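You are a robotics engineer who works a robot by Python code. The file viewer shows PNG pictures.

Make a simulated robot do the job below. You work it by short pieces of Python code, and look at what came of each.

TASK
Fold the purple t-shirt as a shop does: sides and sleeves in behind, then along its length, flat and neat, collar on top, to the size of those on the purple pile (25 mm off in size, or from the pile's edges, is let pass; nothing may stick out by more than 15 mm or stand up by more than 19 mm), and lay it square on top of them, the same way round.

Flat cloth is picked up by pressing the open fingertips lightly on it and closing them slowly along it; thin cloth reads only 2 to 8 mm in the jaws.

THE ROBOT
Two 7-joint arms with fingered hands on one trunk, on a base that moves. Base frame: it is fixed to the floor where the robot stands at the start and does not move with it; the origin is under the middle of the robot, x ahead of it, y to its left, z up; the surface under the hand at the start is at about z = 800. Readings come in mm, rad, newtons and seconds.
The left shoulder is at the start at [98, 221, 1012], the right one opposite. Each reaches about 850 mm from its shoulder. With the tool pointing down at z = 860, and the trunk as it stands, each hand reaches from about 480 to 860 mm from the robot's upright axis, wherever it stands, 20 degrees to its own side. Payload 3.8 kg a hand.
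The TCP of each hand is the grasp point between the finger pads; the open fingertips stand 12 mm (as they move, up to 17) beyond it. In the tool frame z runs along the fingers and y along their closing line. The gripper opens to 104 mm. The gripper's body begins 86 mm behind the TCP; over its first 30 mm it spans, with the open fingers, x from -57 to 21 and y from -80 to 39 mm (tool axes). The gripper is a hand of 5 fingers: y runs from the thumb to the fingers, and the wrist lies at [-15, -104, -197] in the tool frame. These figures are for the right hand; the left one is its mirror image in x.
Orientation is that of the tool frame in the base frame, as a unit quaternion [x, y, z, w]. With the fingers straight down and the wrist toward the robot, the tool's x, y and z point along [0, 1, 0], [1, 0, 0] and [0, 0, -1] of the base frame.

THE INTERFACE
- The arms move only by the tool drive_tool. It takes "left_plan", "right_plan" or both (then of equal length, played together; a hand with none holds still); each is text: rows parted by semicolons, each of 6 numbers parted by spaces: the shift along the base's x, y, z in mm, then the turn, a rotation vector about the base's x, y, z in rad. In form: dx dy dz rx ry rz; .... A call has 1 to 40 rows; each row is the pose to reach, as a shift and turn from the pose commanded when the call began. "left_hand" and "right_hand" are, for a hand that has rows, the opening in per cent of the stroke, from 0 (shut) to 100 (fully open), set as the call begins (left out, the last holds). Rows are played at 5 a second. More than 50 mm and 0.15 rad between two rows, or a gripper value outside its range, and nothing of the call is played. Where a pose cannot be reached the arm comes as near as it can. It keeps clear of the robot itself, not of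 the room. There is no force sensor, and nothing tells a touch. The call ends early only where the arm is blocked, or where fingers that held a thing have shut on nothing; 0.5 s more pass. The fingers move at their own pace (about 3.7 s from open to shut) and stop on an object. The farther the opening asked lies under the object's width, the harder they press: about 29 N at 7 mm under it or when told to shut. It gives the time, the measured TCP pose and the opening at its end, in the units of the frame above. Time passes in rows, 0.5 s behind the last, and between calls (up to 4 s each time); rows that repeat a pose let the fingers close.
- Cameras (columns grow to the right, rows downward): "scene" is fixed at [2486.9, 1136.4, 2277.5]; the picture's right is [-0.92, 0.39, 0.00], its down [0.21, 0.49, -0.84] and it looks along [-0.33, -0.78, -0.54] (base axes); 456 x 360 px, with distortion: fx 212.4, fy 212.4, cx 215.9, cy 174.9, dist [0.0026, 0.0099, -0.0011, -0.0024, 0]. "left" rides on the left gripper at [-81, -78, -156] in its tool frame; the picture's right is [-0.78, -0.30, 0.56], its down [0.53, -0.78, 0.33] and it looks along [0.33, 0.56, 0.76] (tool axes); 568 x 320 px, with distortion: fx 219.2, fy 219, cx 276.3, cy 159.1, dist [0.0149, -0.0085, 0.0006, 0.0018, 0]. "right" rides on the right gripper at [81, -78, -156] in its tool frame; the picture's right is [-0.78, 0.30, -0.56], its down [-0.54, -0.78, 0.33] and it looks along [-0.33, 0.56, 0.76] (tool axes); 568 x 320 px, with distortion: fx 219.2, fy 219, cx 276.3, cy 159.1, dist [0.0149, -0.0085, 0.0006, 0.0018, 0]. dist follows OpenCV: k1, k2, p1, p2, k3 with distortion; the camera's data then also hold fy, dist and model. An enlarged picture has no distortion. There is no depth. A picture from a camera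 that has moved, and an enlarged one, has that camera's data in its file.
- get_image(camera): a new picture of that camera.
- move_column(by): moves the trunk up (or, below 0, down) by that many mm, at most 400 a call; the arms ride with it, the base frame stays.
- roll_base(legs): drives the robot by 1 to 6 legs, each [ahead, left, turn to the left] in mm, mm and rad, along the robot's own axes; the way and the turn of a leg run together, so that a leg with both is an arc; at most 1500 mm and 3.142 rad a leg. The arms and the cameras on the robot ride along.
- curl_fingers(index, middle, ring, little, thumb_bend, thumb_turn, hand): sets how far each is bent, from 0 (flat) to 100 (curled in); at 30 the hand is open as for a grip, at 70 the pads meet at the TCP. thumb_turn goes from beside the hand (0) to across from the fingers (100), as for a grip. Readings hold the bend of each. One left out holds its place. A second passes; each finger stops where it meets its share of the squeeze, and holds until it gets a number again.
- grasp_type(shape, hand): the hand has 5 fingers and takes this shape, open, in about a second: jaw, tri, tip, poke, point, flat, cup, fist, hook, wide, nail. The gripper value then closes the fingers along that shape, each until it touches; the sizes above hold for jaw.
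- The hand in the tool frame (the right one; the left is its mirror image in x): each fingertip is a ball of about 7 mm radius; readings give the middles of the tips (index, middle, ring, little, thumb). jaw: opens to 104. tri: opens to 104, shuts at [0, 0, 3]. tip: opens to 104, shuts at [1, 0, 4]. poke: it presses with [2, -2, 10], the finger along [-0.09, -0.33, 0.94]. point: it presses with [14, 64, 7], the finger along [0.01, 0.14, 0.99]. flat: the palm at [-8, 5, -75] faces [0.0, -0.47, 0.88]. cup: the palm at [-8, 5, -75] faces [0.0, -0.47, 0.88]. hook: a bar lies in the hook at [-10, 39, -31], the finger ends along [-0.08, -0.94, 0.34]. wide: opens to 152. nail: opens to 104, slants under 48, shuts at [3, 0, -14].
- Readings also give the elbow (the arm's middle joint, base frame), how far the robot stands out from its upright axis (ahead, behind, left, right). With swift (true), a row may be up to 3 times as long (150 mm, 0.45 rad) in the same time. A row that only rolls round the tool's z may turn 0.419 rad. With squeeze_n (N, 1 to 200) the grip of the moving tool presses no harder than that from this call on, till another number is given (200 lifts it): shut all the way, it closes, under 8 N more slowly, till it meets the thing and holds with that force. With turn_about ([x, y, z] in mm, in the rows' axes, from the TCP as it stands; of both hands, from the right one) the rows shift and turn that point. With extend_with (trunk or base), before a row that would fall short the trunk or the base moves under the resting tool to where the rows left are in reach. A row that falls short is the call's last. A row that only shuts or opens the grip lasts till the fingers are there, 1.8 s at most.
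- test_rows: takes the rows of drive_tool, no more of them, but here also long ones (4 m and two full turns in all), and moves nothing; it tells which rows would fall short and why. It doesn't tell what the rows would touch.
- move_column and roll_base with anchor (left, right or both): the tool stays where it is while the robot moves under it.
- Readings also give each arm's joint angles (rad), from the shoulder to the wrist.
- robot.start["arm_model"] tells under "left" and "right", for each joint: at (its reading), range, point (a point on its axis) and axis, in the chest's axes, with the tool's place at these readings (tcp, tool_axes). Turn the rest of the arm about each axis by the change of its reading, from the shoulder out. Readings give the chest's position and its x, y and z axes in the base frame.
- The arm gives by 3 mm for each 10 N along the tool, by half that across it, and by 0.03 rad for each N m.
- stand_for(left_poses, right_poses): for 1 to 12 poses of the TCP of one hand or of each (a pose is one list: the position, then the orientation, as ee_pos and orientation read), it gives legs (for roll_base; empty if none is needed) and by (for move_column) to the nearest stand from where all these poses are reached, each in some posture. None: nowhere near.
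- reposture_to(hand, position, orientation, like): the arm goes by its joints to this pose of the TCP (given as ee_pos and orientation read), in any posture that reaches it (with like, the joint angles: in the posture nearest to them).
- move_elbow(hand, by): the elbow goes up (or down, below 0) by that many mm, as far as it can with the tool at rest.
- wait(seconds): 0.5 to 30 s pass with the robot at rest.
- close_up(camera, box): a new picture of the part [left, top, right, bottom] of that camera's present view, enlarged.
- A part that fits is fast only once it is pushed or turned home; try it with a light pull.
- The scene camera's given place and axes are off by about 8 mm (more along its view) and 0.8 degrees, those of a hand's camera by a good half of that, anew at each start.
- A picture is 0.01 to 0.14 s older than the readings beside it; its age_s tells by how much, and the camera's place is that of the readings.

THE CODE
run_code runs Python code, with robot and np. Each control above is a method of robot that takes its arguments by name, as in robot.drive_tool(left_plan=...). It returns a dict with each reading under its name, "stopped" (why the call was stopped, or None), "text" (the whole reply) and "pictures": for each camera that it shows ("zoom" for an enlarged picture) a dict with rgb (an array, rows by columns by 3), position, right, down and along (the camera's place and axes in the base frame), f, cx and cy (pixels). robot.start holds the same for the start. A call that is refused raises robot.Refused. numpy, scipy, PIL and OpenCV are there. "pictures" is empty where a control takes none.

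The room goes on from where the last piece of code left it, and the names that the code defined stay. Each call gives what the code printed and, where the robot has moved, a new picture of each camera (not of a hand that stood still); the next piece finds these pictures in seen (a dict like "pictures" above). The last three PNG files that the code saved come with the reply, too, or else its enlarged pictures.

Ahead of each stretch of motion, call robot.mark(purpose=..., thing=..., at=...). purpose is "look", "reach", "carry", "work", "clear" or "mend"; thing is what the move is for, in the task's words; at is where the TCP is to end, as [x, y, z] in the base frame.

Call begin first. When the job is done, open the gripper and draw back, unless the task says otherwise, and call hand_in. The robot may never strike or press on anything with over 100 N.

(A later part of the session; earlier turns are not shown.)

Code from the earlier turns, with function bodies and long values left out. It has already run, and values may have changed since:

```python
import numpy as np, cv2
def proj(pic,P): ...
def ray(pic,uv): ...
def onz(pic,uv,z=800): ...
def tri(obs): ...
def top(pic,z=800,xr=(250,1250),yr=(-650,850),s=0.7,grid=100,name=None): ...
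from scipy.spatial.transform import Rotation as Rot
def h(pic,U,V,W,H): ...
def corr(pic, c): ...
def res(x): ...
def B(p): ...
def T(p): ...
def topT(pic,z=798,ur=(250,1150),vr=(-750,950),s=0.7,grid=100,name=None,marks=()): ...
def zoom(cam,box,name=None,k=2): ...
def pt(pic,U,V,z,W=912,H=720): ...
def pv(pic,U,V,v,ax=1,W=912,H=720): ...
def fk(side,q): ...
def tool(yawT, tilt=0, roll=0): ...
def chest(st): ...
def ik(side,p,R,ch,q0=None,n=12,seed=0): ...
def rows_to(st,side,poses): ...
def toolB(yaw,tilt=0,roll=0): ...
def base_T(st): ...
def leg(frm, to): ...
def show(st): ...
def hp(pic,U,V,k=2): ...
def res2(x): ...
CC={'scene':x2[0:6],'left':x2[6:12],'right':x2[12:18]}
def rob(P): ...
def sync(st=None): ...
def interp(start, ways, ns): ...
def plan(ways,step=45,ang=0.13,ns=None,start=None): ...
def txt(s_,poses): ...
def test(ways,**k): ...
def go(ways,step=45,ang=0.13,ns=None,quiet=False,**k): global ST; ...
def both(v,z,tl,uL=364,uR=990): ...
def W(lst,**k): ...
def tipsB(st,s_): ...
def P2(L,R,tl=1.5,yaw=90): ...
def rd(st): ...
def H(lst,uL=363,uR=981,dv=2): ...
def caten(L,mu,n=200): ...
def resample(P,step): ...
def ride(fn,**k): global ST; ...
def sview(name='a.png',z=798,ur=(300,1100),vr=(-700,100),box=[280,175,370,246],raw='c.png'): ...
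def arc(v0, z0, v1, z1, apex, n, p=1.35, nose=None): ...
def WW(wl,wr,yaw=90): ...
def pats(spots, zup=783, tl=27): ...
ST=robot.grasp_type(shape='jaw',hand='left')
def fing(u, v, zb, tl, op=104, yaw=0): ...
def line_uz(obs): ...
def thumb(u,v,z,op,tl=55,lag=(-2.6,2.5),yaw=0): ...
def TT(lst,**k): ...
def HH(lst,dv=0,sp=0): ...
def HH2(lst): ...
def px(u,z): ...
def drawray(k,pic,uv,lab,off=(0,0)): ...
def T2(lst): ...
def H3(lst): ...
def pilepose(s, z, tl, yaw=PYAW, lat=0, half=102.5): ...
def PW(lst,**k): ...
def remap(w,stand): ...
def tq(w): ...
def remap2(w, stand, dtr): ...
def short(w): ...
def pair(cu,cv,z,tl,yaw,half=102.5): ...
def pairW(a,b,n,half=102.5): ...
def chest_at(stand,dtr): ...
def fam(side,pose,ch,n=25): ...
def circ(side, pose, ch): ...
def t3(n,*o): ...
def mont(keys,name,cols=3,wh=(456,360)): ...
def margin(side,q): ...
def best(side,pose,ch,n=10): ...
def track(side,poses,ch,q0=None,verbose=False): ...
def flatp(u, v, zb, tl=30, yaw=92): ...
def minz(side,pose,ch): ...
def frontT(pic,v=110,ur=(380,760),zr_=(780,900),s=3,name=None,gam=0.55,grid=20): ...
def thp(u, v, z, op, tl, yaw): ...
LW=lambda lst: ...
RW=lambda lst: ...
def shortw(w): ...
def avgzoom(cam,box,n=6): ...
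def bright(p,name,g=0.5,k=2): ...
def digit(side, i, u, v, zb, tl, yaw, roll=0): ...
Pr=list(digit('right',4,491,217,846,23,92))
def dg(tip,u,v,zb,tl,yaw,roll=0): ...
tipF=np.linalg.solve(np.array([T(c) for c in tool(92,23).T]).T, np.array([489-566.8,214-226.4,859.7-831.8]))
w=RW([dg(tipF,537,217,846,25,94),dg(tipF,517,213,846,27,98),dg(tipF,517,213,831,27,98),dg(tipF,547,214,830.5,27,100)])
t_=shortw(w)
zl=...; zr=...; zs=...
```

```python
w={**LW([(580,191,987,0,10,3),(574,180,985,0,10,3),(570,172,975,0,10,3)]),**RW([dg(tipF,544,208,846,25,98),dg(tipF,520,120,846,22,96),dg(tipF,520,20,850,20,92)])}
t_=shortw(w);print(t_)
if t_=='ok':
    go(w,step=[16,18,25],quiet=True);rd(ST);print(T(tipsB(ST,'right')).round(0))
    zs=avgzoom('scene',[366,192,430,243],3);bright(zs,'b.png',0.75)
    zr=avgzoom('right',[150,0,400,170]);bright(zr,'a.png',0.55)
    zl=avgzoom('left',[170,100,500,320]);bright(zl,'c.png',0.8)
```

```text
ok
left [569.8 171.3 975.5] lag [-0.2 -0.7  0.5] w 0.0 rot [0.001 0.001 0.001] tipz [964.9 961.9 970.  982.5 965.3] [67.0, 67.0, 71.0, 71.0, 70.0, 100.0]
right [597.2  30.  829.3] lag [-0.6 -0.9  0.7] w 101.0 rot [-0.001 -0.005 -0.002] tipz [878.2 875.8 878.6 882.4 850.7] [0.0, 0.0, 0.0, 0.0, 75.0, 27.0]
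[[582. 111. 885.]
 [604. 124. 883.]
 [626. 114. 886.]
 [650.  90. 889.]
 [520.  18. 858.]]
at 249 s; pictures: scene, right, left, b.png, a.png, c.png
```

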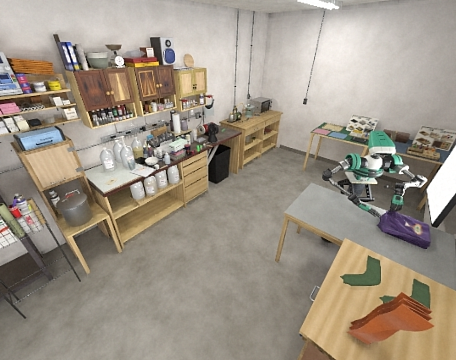

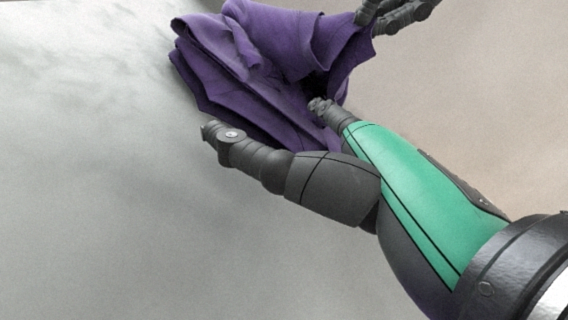

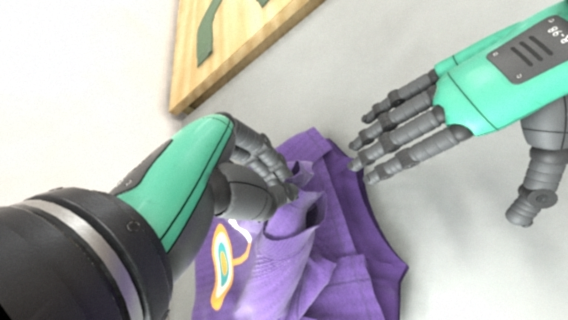

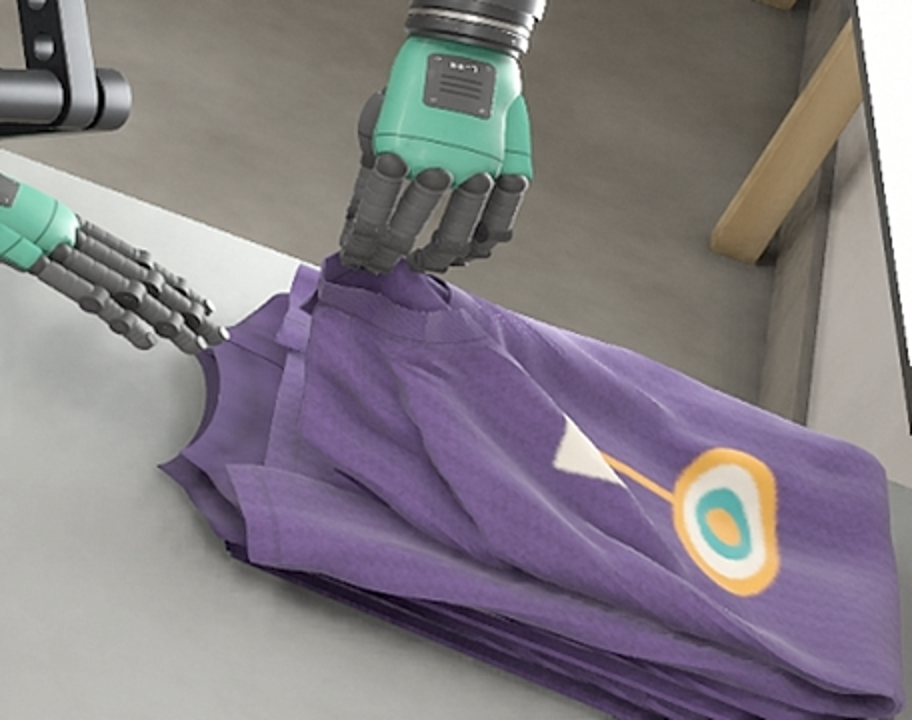

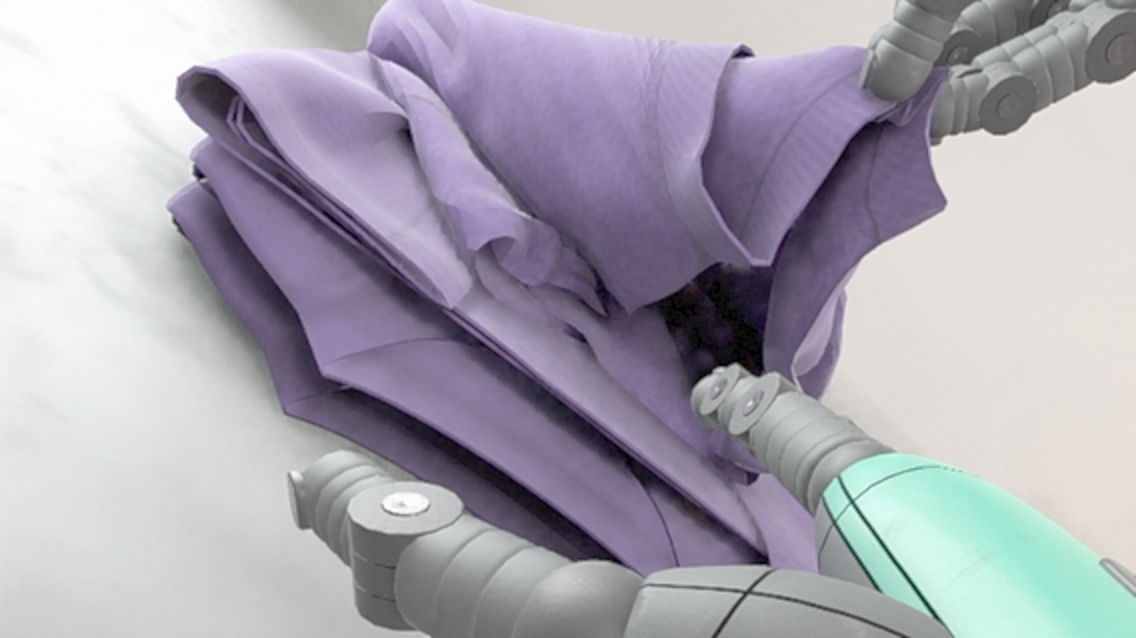

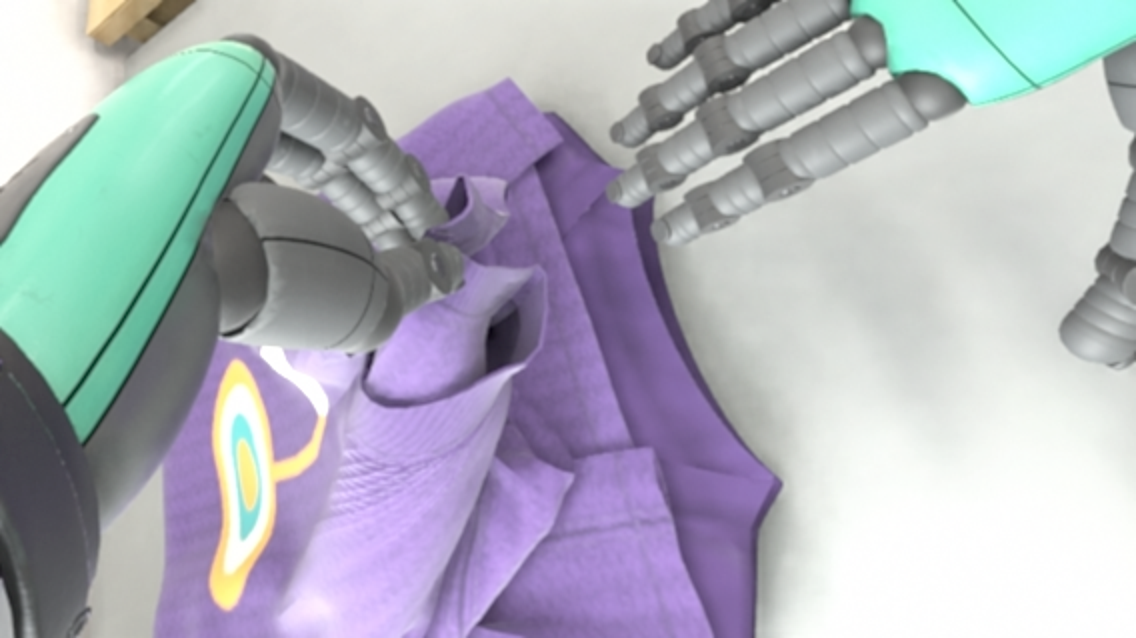

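```python
t3('hem far flap corner',(zl,(562,143)),(zs,(227,464)))
t3('hem far outer',(zl,(508,78)),(zs,(252,561)))
t3('hem near flap corner',(zl,(653,449)),(zr,(455,306)))
t3('hem near flap corner s',(zl,(653,449)),(zs,(281,340)))
t3('pile2 near tip',(zl,(781,486)),(zr,(322,375)))
print('pile2 far tip',T(onz(zs,hp(0,183,452),817)).round(0))
topT(zs,z=843,ur=(480,800),vr=(100,420),s=2.6,grid=50,name='a.png')
topT(zl,z=846,ur=(480,800),vr=(100,420),s=2.6,grid=50,name='b.png')
```

```text
hem far flap corner [666. 155. 838.] [1.7 1.7]
hem far outer [732. 182. 821.] [0.8 0.8]
hem near flap corner [515. 161. 835.] [2. 2.]
hem near flap corner s [517. 159. 845.] [0.1 0.1]
pile2 near tip [495. 124. 808.] [0.6 0.6]
pile2 far tip [643. 132. 817.]
at 249 s; pictures: a.png, b.png
```

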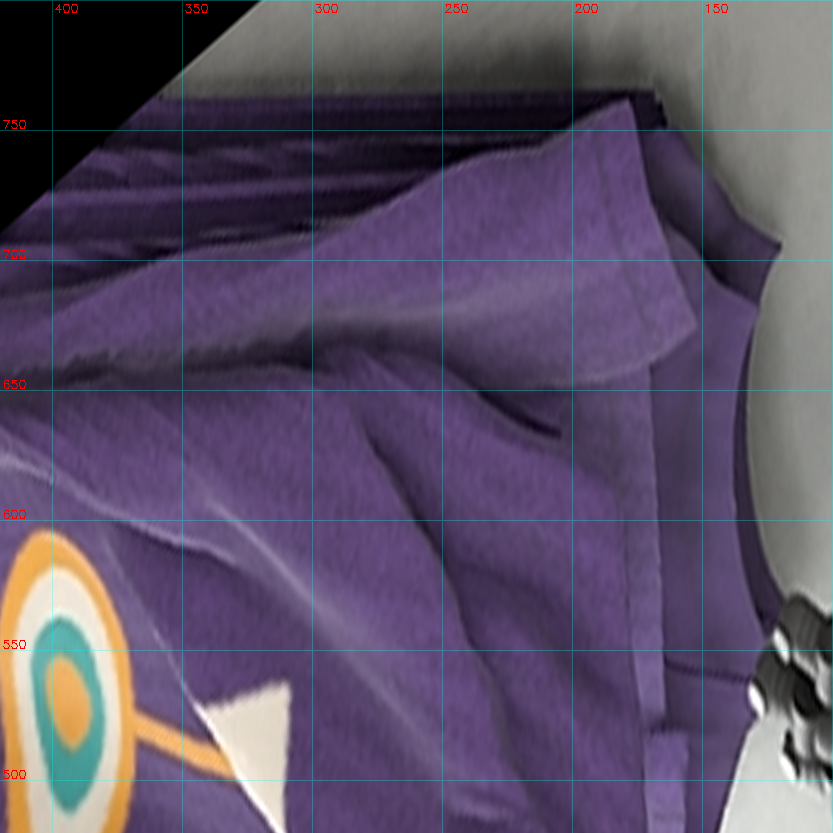

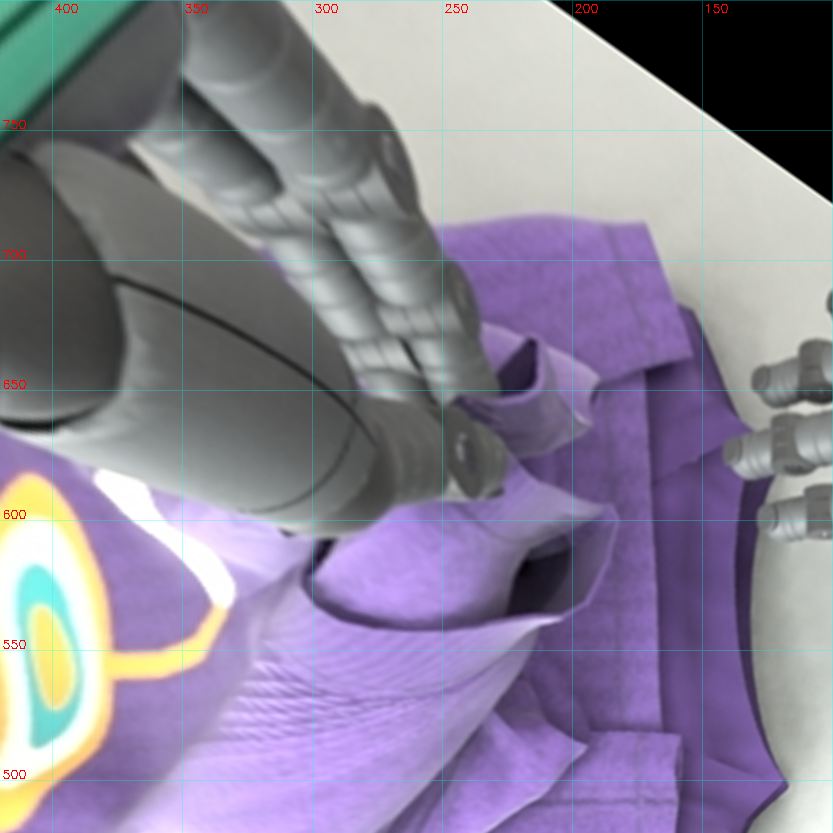

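```python
ride(robot.curl_fingers,thumb_turn=0,thumb_bend=70,hand='right')
MID=[-10.2,106.1,-18.4]
w=RW([dg(MID,688,186,862,19,92),dg(MID,688,186,840,19,92),dg(MID,688,186,831,19,92)])
t_=shortw(w);print(t_)
if t_=='ok':
    robot.mark(purpose='mend',thing="the purple t-shirt's far side fold at the hem",at=B(dg(MID,630,188,831,19,92)[:3]).round(0).tolist())
    go(w,step=[35,12,5],quiet=True);rd(ST);print(T(tipsB(ST,'right')).round(0))
    zs=avgzoom('scene',[366,200,410,235],3);bright(zs,'b.png',0.75)
    zl=avgzoom('left',[220,80,420,220]);bright(zl,'c.png',0.8)
```

```text
stopped: None t 250.4 base [  76.2 -150.8   38. ] trunk [-238.0, 218.0] chest [  83. -147. 1167.] out [640.0, 370.0, 360.0, 540.0]
left T [570.2 172.4 975.5] w 0.0 q [1.555, 0.325, -1.356, 1.475, 0.99, -1.234, 0.663] elb [ 162.  278. 1128.]
right T [597.8  31.3 829. ] w 103.9 q [0.777, 1.094, -0.974, 1.758, 1.785, -0.527, -0.78] elb [ 487. -428. 1048.]
[]
ok
left [570.  172.2 975.7] lag [-0.3 -0.8  0.7] w 0.0 rot [0.001 0.001 0.001] tipz [965.2 962.1 970.1 982.6 965.5] [67.0, 67.0, 71.0, 71.0, 70.0, 100.0]
right [680.5  90.1 787.3] lag [-0.6 -1.3  1.2] w 108.6 rot [-0.    -0.004 -0.001] tipz [834.8 833.7 835.2 839.3 836.9] [0.0, 0.0, 0.0, 0.0, 34.0, 16.0]
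[[665. 172. 842.]
 [687. 186. 841.]
 [709. 175. 842.]
 [733. 151. 846.]
 [588.  77. 844.]]
at 252 s; pictures: scene, right, b.png, c.png
```

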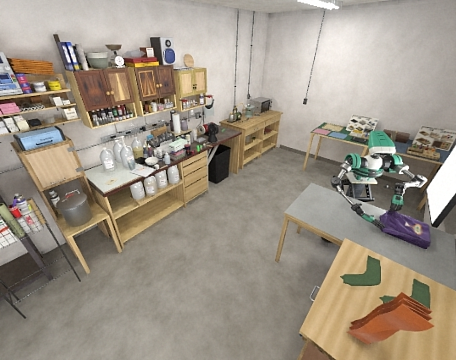

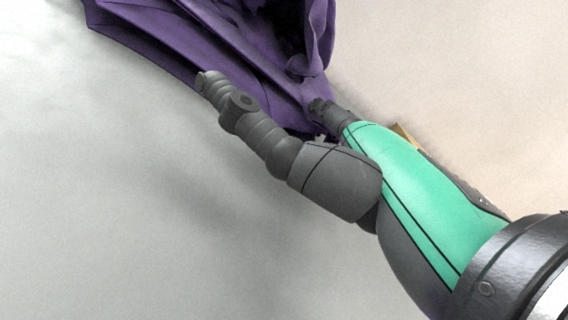

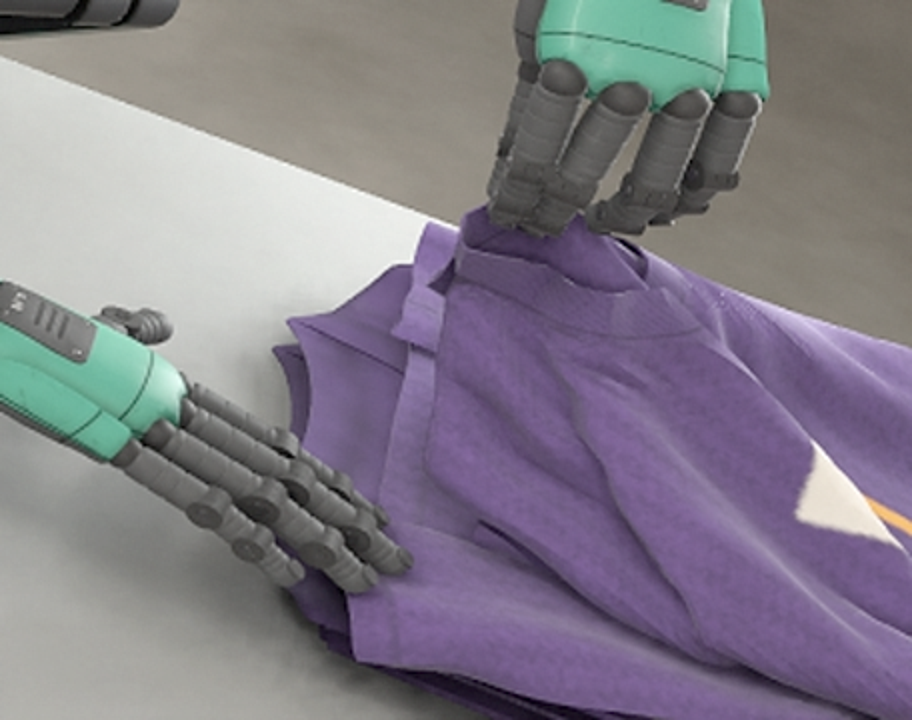

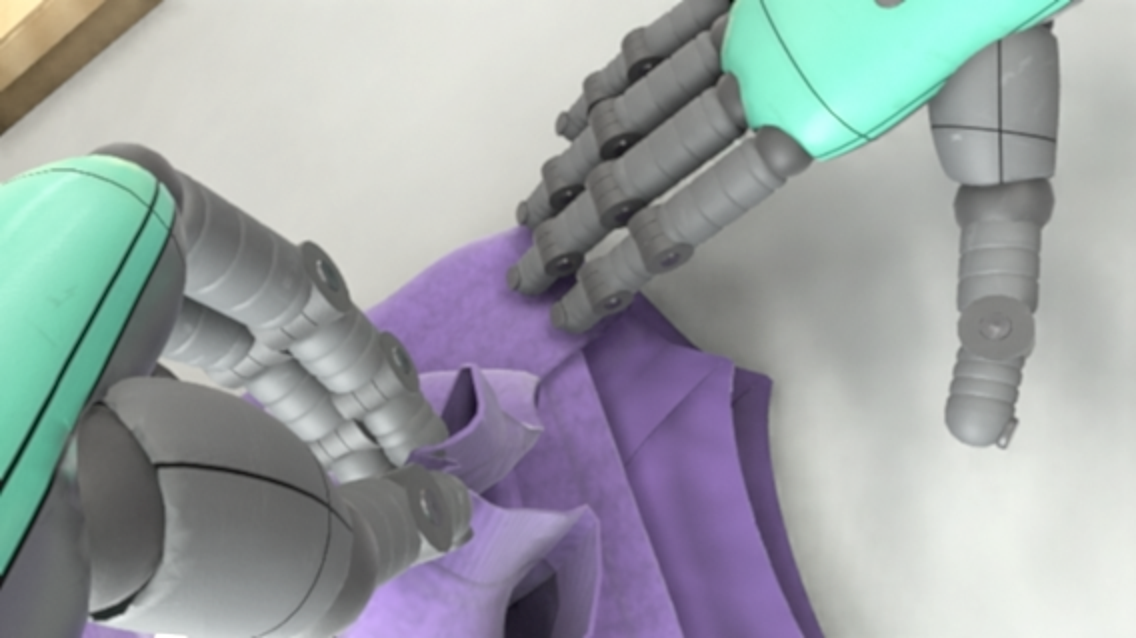

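```python
w=RW([dg(MID,686,187,828,19,92),dg(MID,630,189,828,19,92)])
go(w,step=[8,7],quiet=True);rd(ST);print(T(tipsB(ST,'right')).round(0))
zs=avgzoom('scene',[366,200,410,235],3);bright(zs,'b.png',0.75)
zl=avgzoom('left',[220,80,420,220]);bright(zl,'c.png',0.8)
```

```text
left [570.1 172.1 975.7] lag [-0.3 -0.9  0.7] w 0.0 rot [0.001 0.001 0.001] tipz [965.2 962.1 970.1 982.6 965.5] [67.0, 67.0, 71.0, 71.0, 70.0, 100.0]
right [622.5  92.8 784.1] lag [-0.6 -1.6  1. ] w 109.0 rot [ 0.006 -0.004 -0.005] tipz [832.4 832.3 833.3 836.5 833.6] [0.0, 0.0, 0.0, 0.0, 34.0, 18.0]
[[608. 175. 839.]
 [631. 188. 839.]
 [652. 177. 840.]
 [676. 153. 844.]
 [530.  79. 841.]]
at 255 s; pictures: scene, right, b.png, c.png
```

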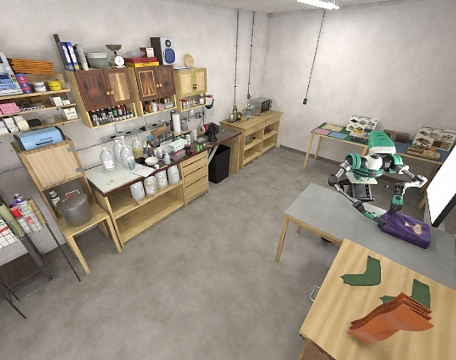

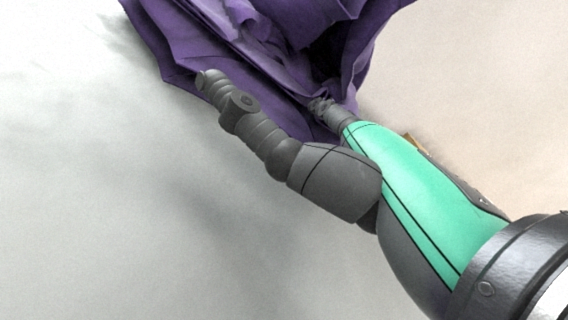

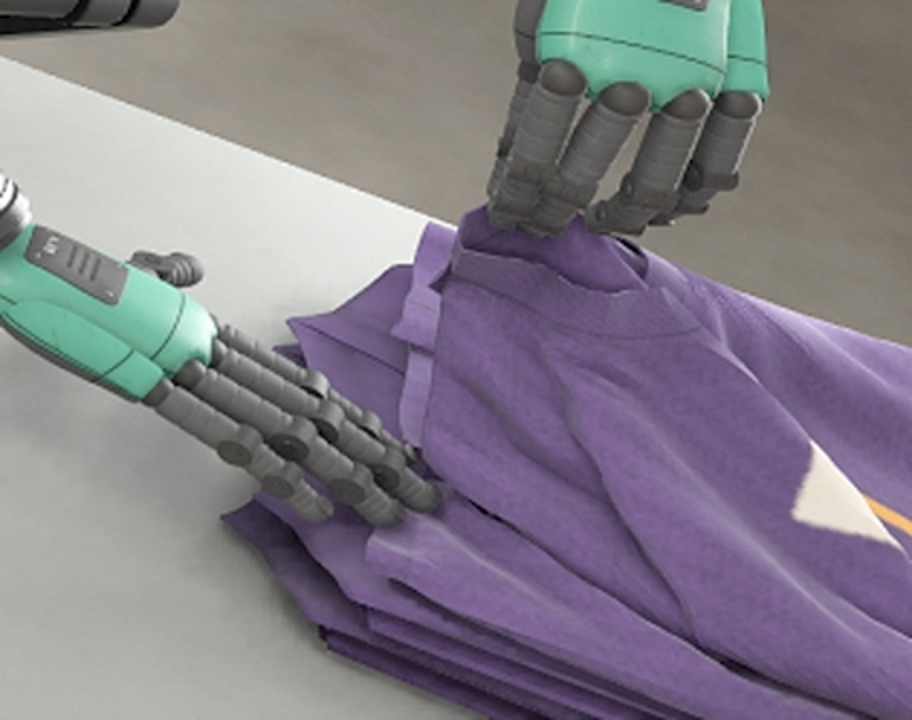

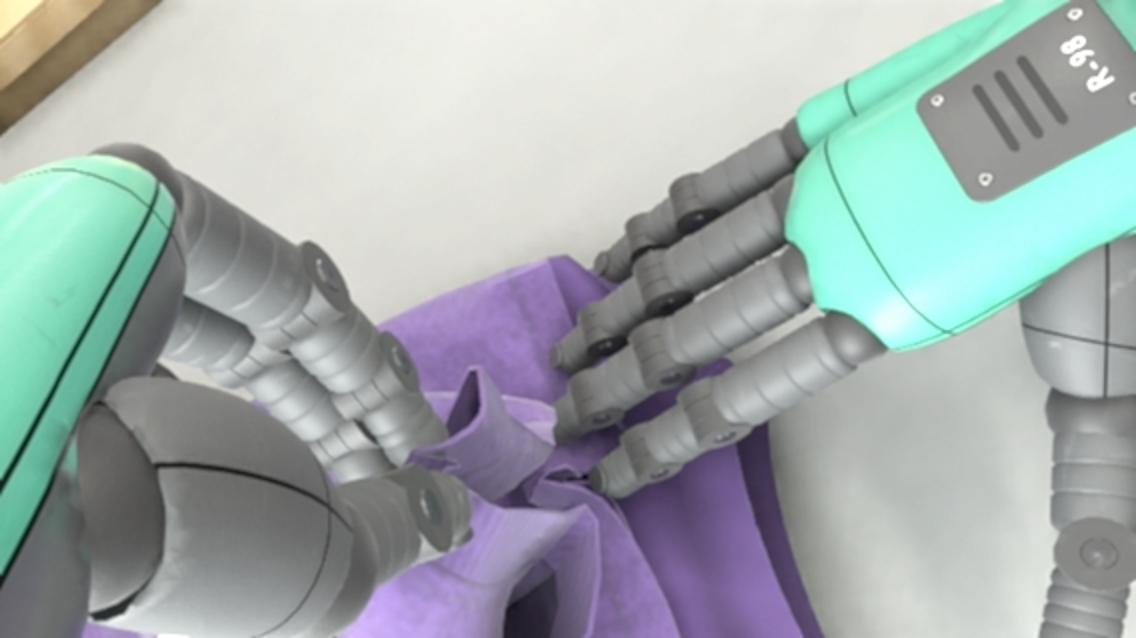

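```python
w=RW([dg(MID,632,184,848,19,92),dg(MID,600,160,860,19,92),dg(MID,500,160,862,19,94),dg(MID,462,188,856,19,96)])
t_=shortw(w);print(t_)
if t_=='ok':
    robot.mark(purpose='mend',thing="the purple t-shirt's near side fold at the hem",at=B(dg(MID,485,188,833,19,96)[:3]).round(0).tolist())
    go(w,step=[12,25,40,25],quiet=True);show(ST);rd(ST);print(T(tipsB(ST,'right')).round(0))
    zs=avgzoom('scene',[366,200,410,235],3);bright(zs,'b.png',0.75)
    zl=avgzoom('left',[180,100,460,320]);bright(zl,'c.png',0.8)
    topT(zl,z=843,ur=(400,760),vr=(100,420),s=2.4,grid=50,name='a.png')
```

```text
ok
stopped: None t 257.2 base [  76.2 -150.8   38. ] trunk [-238.0, 218.0] chest [  83. -147. 1166.] out [640.0, 370.0, 360.0, 520.0]
left T [570.1 172.3 975.7] w 0.0 q [1.557, 0.325, -1.356, 1.475, 0.99, -1.236, 0.663] elb [ 162.  278. 1127.]
right T [460.8  91.8 811.8] w 109.0 q [0.766, 0.941, -1.119, 2.0, 1.037, -0.501, -0.091] elb [ 485. -395. 1013.]
left [570.1 172.3 975.7] lag [-0.3 -0.7  0.7] w 0.0 rot [0.001 0.001 0.001] tipz [965.2 962.1 970.1 982.6 965.5] [67.0, 67.0, 71.0, 71.0, 70.0, 100.0]
right [460.8  91.8 811.8] lag [-0.9 -1.3  0.7] w 109.0 rot [-0.002 -0.006 -0.006] tipz [859.4 856.4 857.9 863.8 861.2] [0.0, 0.0, 0.0, 0.0, 34.0, 18.0]
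[[440. 173. 866.]
 [462. 186. 863.]
 [485. 178. 865.]
 [510. 156. 871.]
 [370.  73. 868.]]
at 257 s; pictures: scene, right, b.png, c.png, a.png
```

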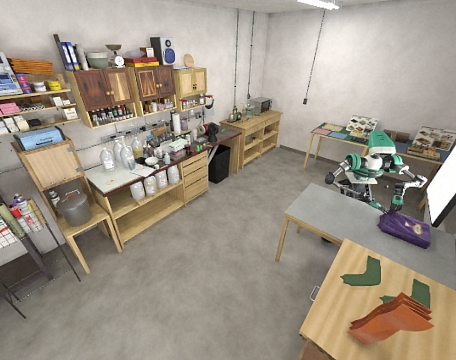

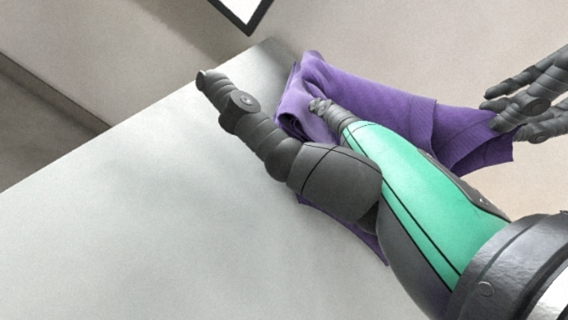

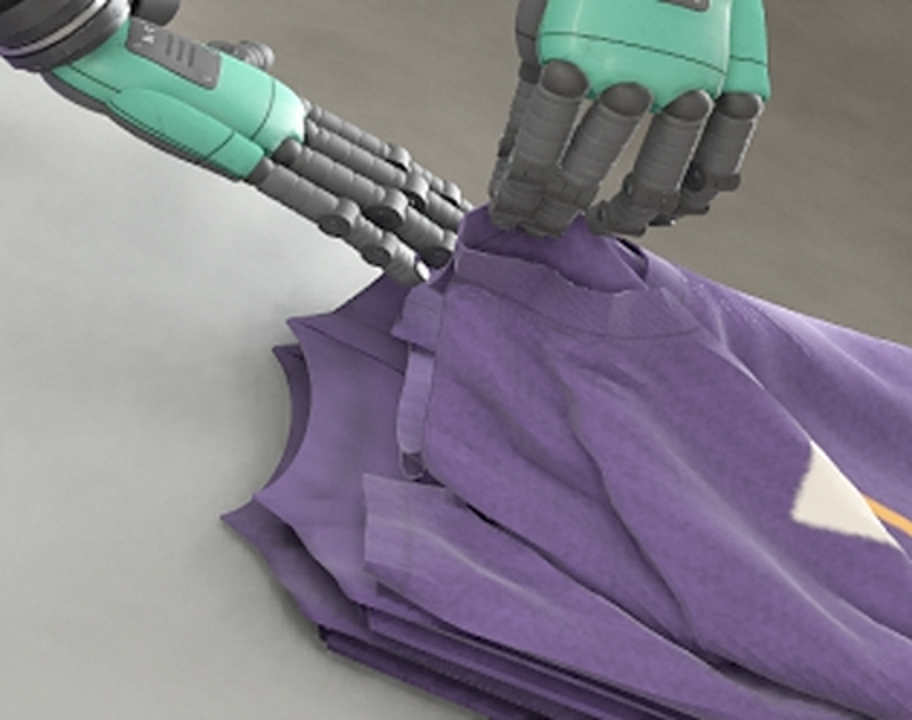

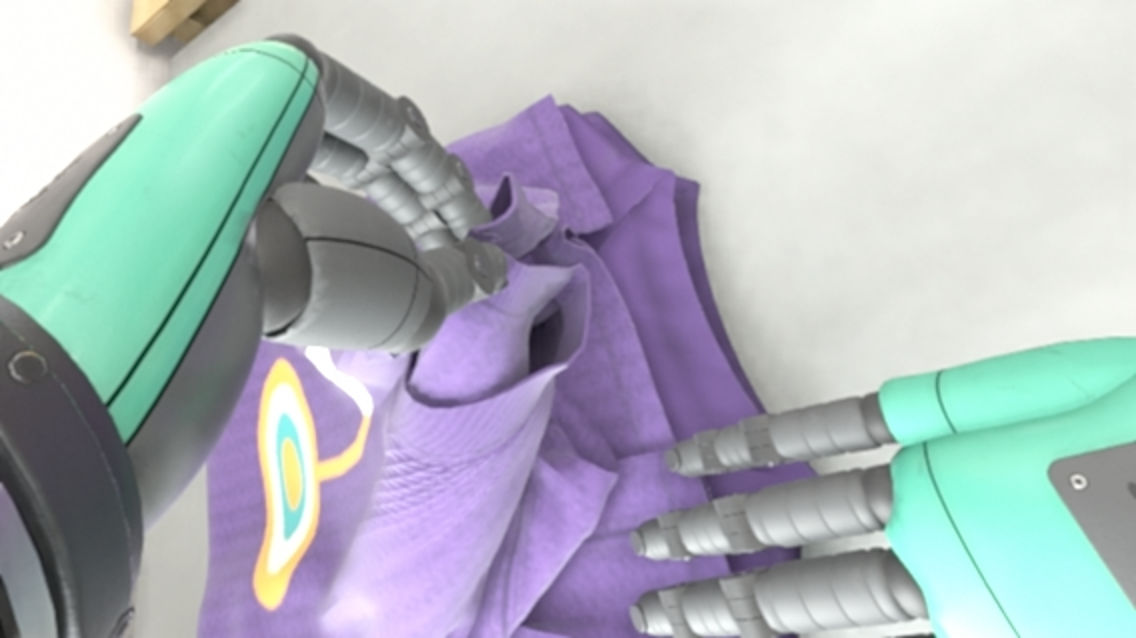

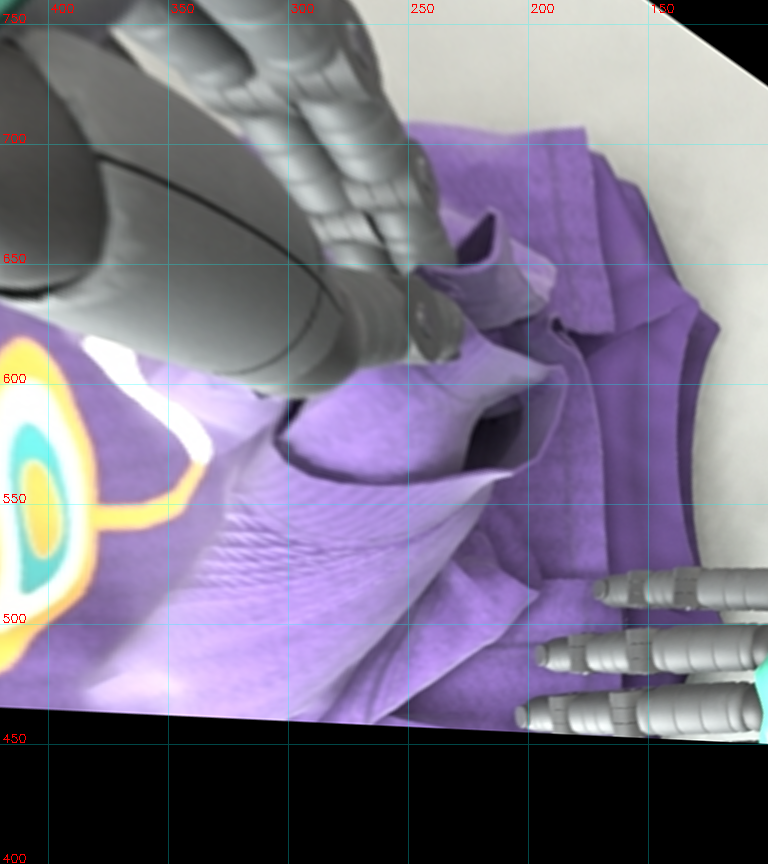

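```python
w=RW([dg(MID,463,187,842,19,96),dg(MID,464,187,833,19,96),dg(MID,492,188,833,19,96),dg(MID,492,184,856,19,96)])
go(w,step=[8,5,7,12],quiet=True);rd(ST);print(T(tipsB(ST,'right')).round(0))
zs=avgzoom('scene',[366,192,430,243],3);bright(zs,'b.png',0.75)
zr=avgzoom('right',[160,0,460,200]);bright(zr,'a.png',0.7);frontT(zr,v=170,name='c.png',zr_=(780,990),ur=(370,700),gam=0.6)
```

```text
left [570.1 172.3 975.6] lag [-0.3 -0.7  0.6] w 0.0 rot [0.001 0.001 0.001] tipz [965.1 962.  970.  982.5 965.4] [67.0, 67.0, 71.0, 71.0, 70.0, 100.0]
right [491.2  87.7 811.9] lag [-0.5 -1.4  0.8] w 109.0 rot [-0.    -0.009 -0.004] tipz [859.6 856.8 860.  864.2 861.1] [0.0, 0.0, 0.0, 0.0, 34.0, 18.0]
[[470. 169. 867.]
 [492. 182. 864.]
 [515. 174. 867.]
 [540. 152. 871.]
 [400.  68. 868.]]
at 260 s; pictures: scene, right, b.png, a.png, c.png
```

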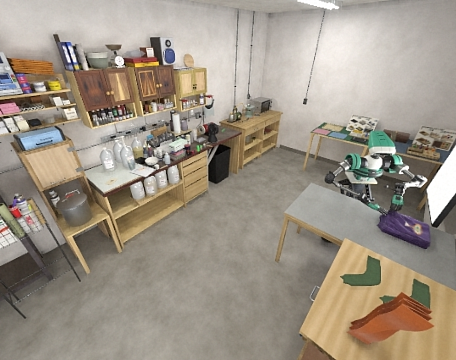

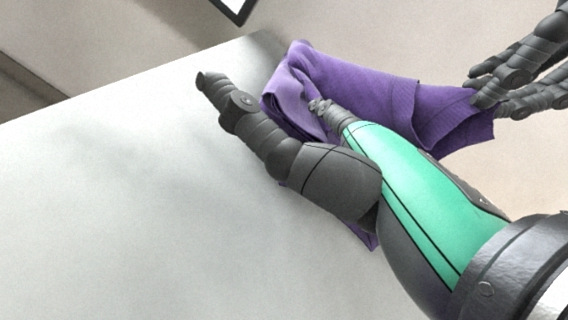

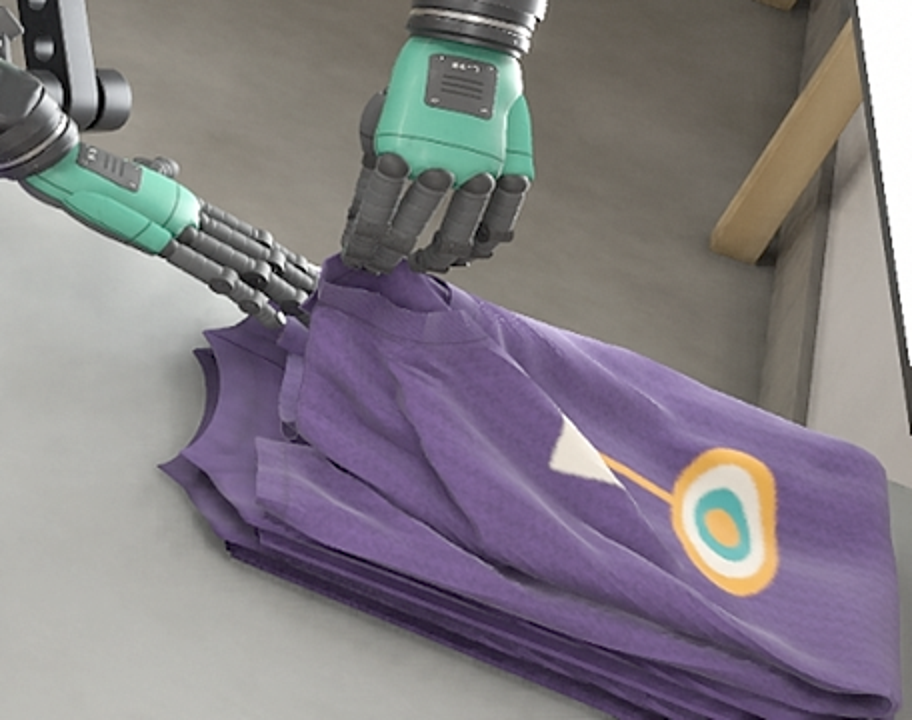

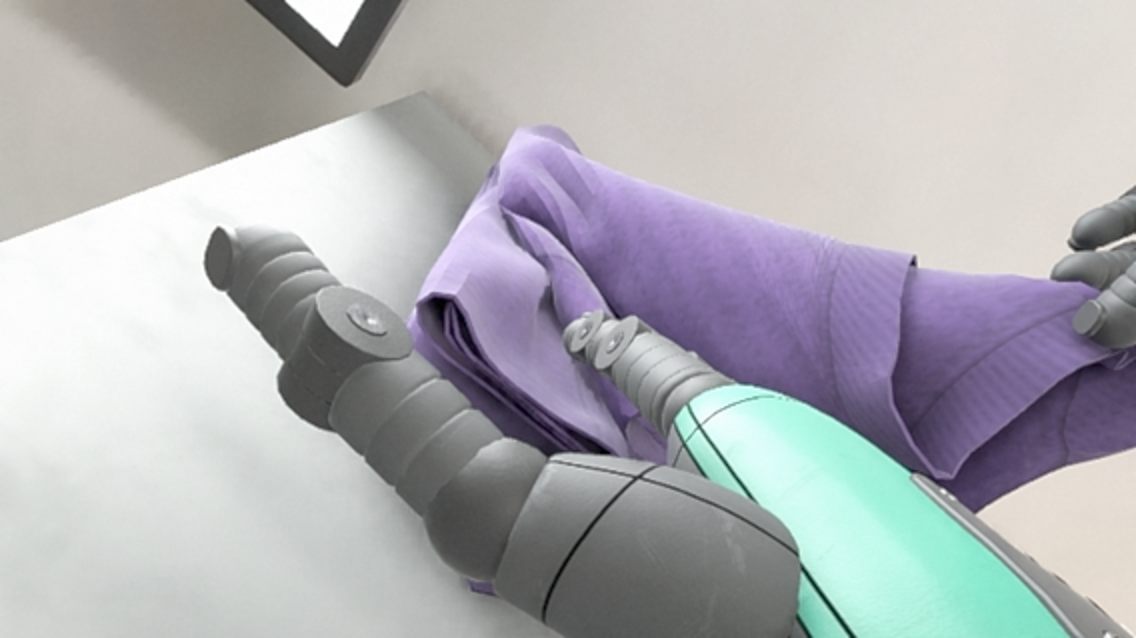

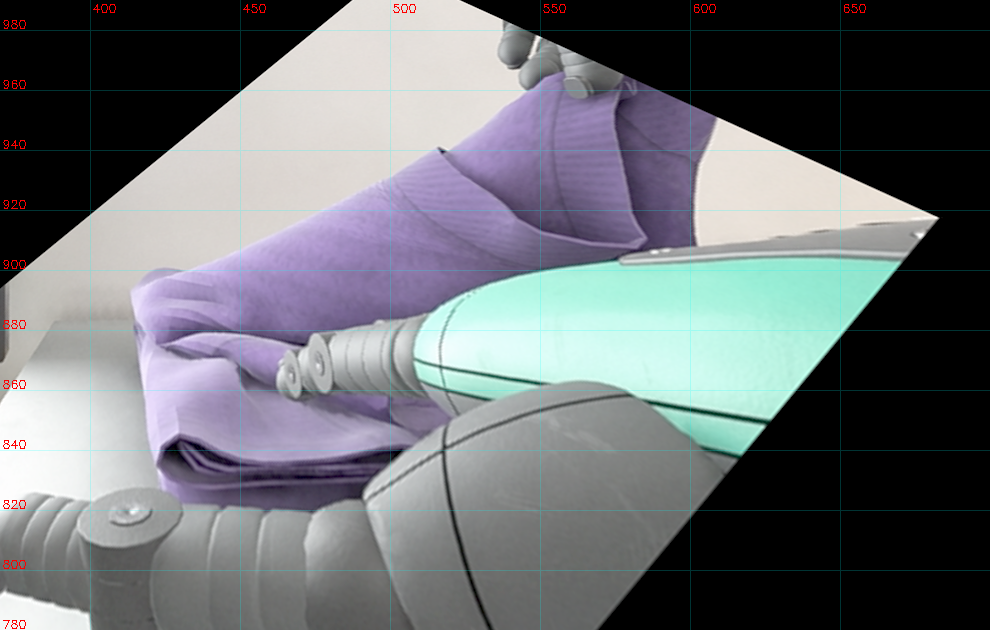

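```python
w={**LW([(566,180,995,0,10,3),(520,198,1025,10,10,3)]),**RW([dg(MID,520,120,875,21,96),(670,60,900,32,100,10)])}
t_=shortw(w);print(t_)
if t_=='ok':
    robot.mark(purpose='mend',thing="the purple t-shirt's far shoulder",at=B([620,190,920]).round(0).tolist())
    go(w,step=[22,28],quiet=True)
    ride(robot.grasp_type,shape='jaw',hand='right');rd(ST);print(T(tipsB(ST,'right')).round(0))
    zs=avgzoom('scene',[366,188,436,243],3);bright(zs,'b.png',0.75)
    zr=avgzoom('right',[60,0,400,200]);bright(zr,'a.png',0.65);frontT(zr,v=200,name='c.png',zr_=(790,1050),ur=(400,760),gam=0.6,s=2.6)
```

```text
ok
stopped: None t 263.9 base [  76.2 -150.8   38. ] trunk [-238.0, 218.0] chest [  83. -147. 1166.] out [670.0, 370.0, 430.0, 490.0]
left T [ 519.   197.2 1025.8] w 0.0 q [1.562, 0.595, -1.299, 1.829, 0.923, -1.21, 0.759] elb [  96.  319. 1134.]
right T [669.2  57.6 900.5] w 99.2 q [0.984, 0.819, -0.838, 1.159, 2.267, -1.075, -1.26] elb [ 510. -346. 1035.]
[]
left [ 519.   197.2 1025.8] lag [-1.  -0.8  0.9] w 0.0 rot [0.004 0.006 0.002] tipz [1018.  1013.6 1021.1 1033.9 1015.2] [66.0, 66.0, 71.0, 71.0, 70.0, 100.0]
right [669.2  57.6 900.5] lag [-0.7 -2.3  0.7] w 99.2 rot [-0.001 -0.002 -0.004] tipz [923.4 921.  923.9 936.3 862.2] [29.0, 28.0, 27.0, 26.0, 33.0, 90.0]
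[[655. 106. 930.]
 [670. 115. 928.]
 [687. 118. 931.]
 [708. 109. 943.]
 [671.   9. 869.]]
at 264 s; pictures: scene, right, left, b.png, a.png, c.png
```

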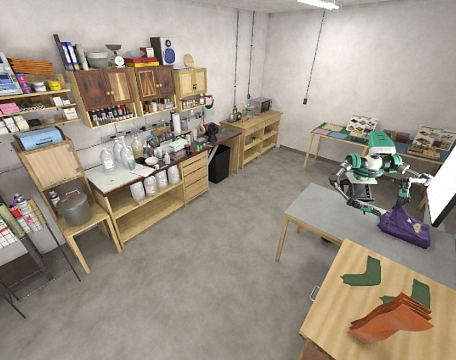

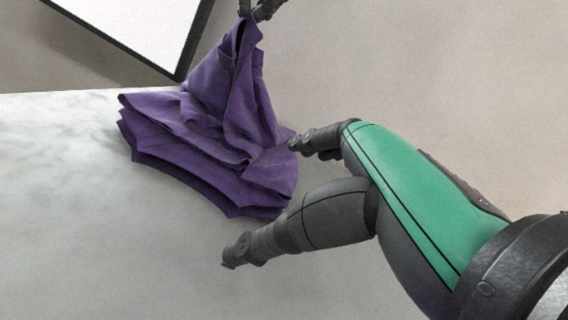

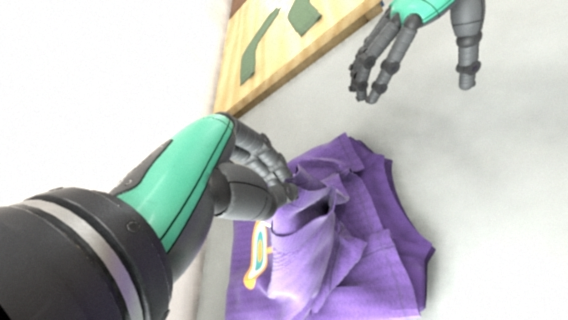

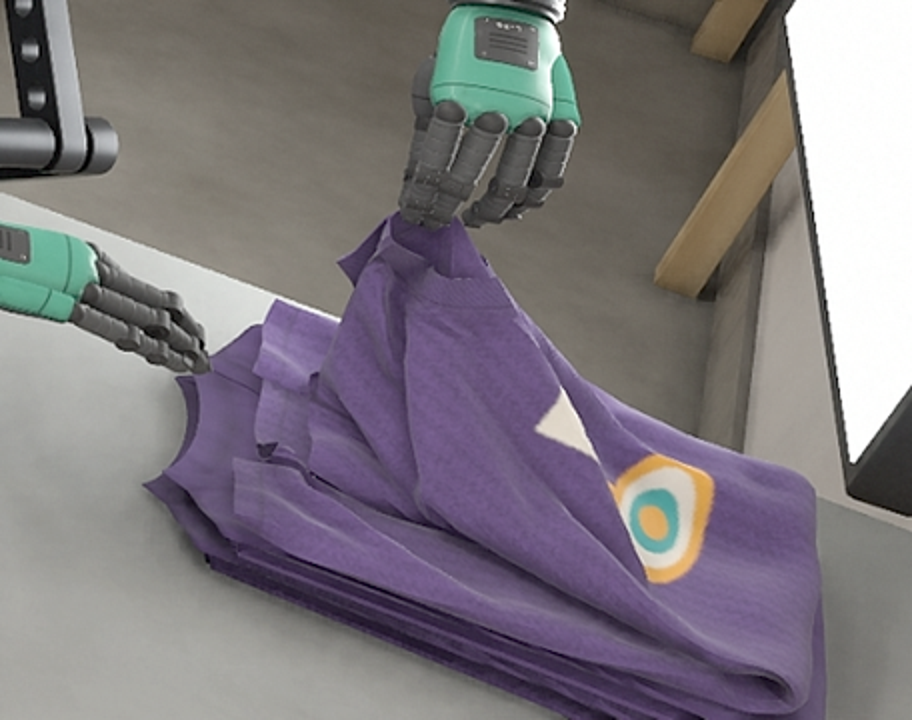

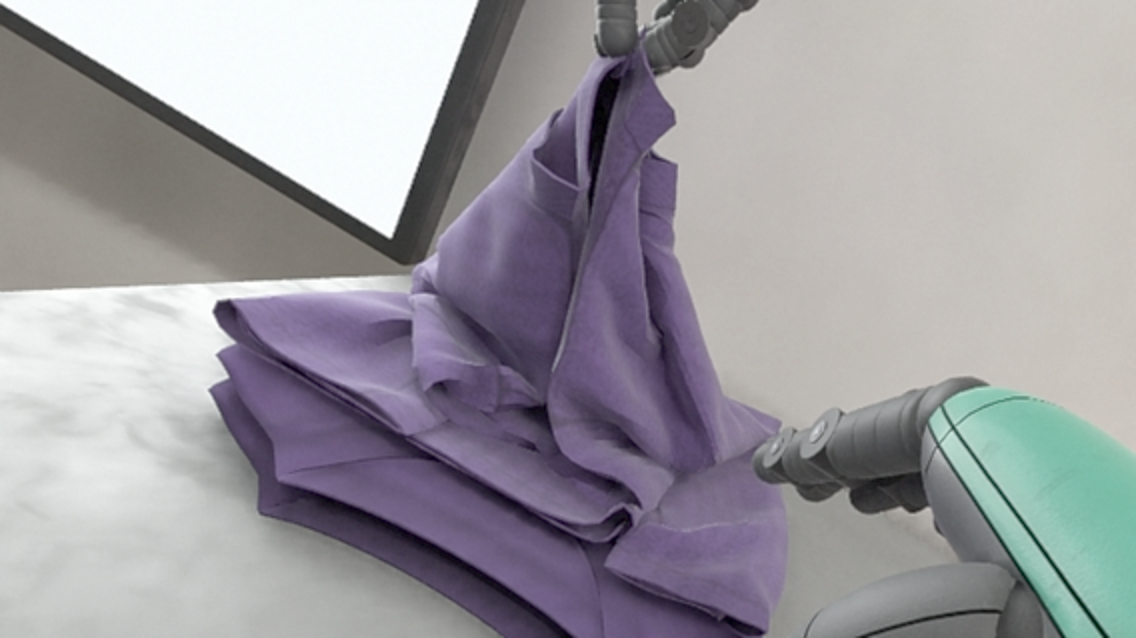

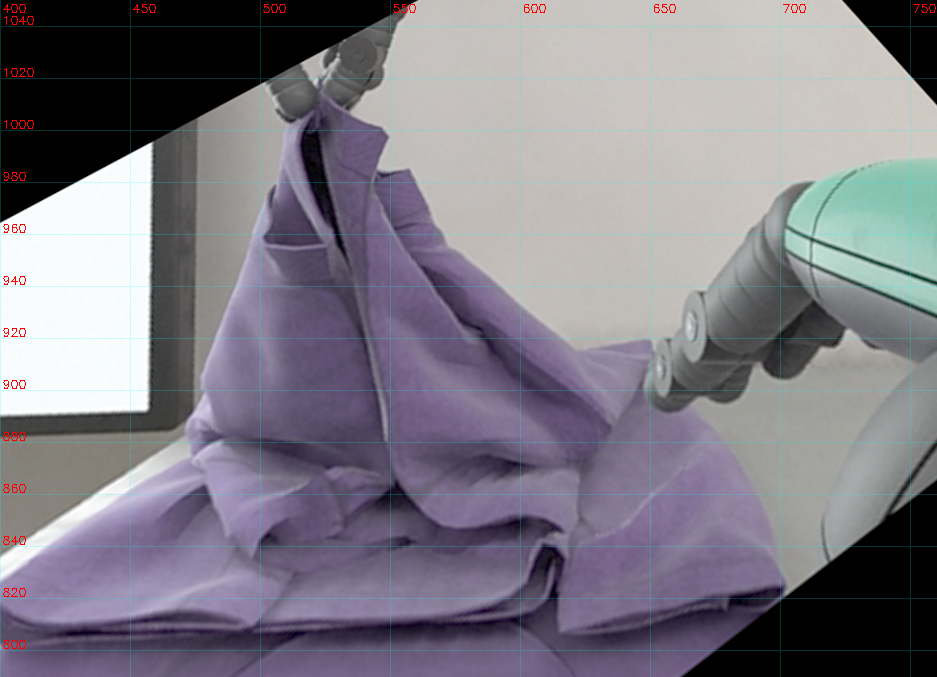

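```python
w={**LW([(552,232,1056,10,10,3)]),**RW([(600,105,965,8,15,68)])}
t_=shortw(w);print(t_)
if t_=='ok':
    go(w,step=15,right_hand=42,quiet=True);show(ST);rd(ST);print(T(tipsB(ST,'right')).round(0))
    zs=avgzoom('scene',[366,180,436,243],3);bright(zs,'b.png',0.75)
    zr=avgzoom('right',[130,60,450,320]);bright(zr,'a.png',0.65);frontT(zr,v=215,name='c.png',zr_=(790,1080),ur=(400,760),gam=0.6,s=2.6);print(T(zr['position']))
```

```text
ok
stopped: None t 266.8 base [  76.2 -150.8   38. ] trunk [-238.0, 218.0] chest [  83. -147. 1166.] out [660.0, 370.0, 420.0, 550.0]
left T [ 551.2  231.8 1057.3] w 0.0 q [1.613, 0.524, -1.257, 1.618, 1.011, -1.189, 0.604] elb [ 115.  311. 1148.]
right T [599.  103.1 965.8] w 44.3 q [1.208, 1.171, -1.48, 2.037, 2.817, 0.428, -0.265] elb [ 506. -424. 1097.]
left [ 551.2  231.8 1057.3] lag [-0.8 -0.2  1.3] w 0.0 rot [0.002 0.005 0.002] tipz [1049.5 1045.1 1052.6 1065.4 1046.7] [66.0, 67.0, 71.0, 71.0, 70.0, 100.0]
right [599.  103.1 965.8] lag [-1.  -1.9  0.8] w 44.3 rot [-0.005 -0.001 -0.002] tipz [966.8 951.1 938.6 928.5 953.2] [53.0, 53.0, 53.0, 53.0, 52.0, 100.0]
[[625. 117. 974.]
 [628. 110. 958.]
 [633. 102. 946.]
 [640.  86. 936.]
 [569.  99. 960.]]
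[ 535.1327  -26.8135 1091.4001]
at 267 s; pictures: scene, right, left, b.png, a.png, c.png
```

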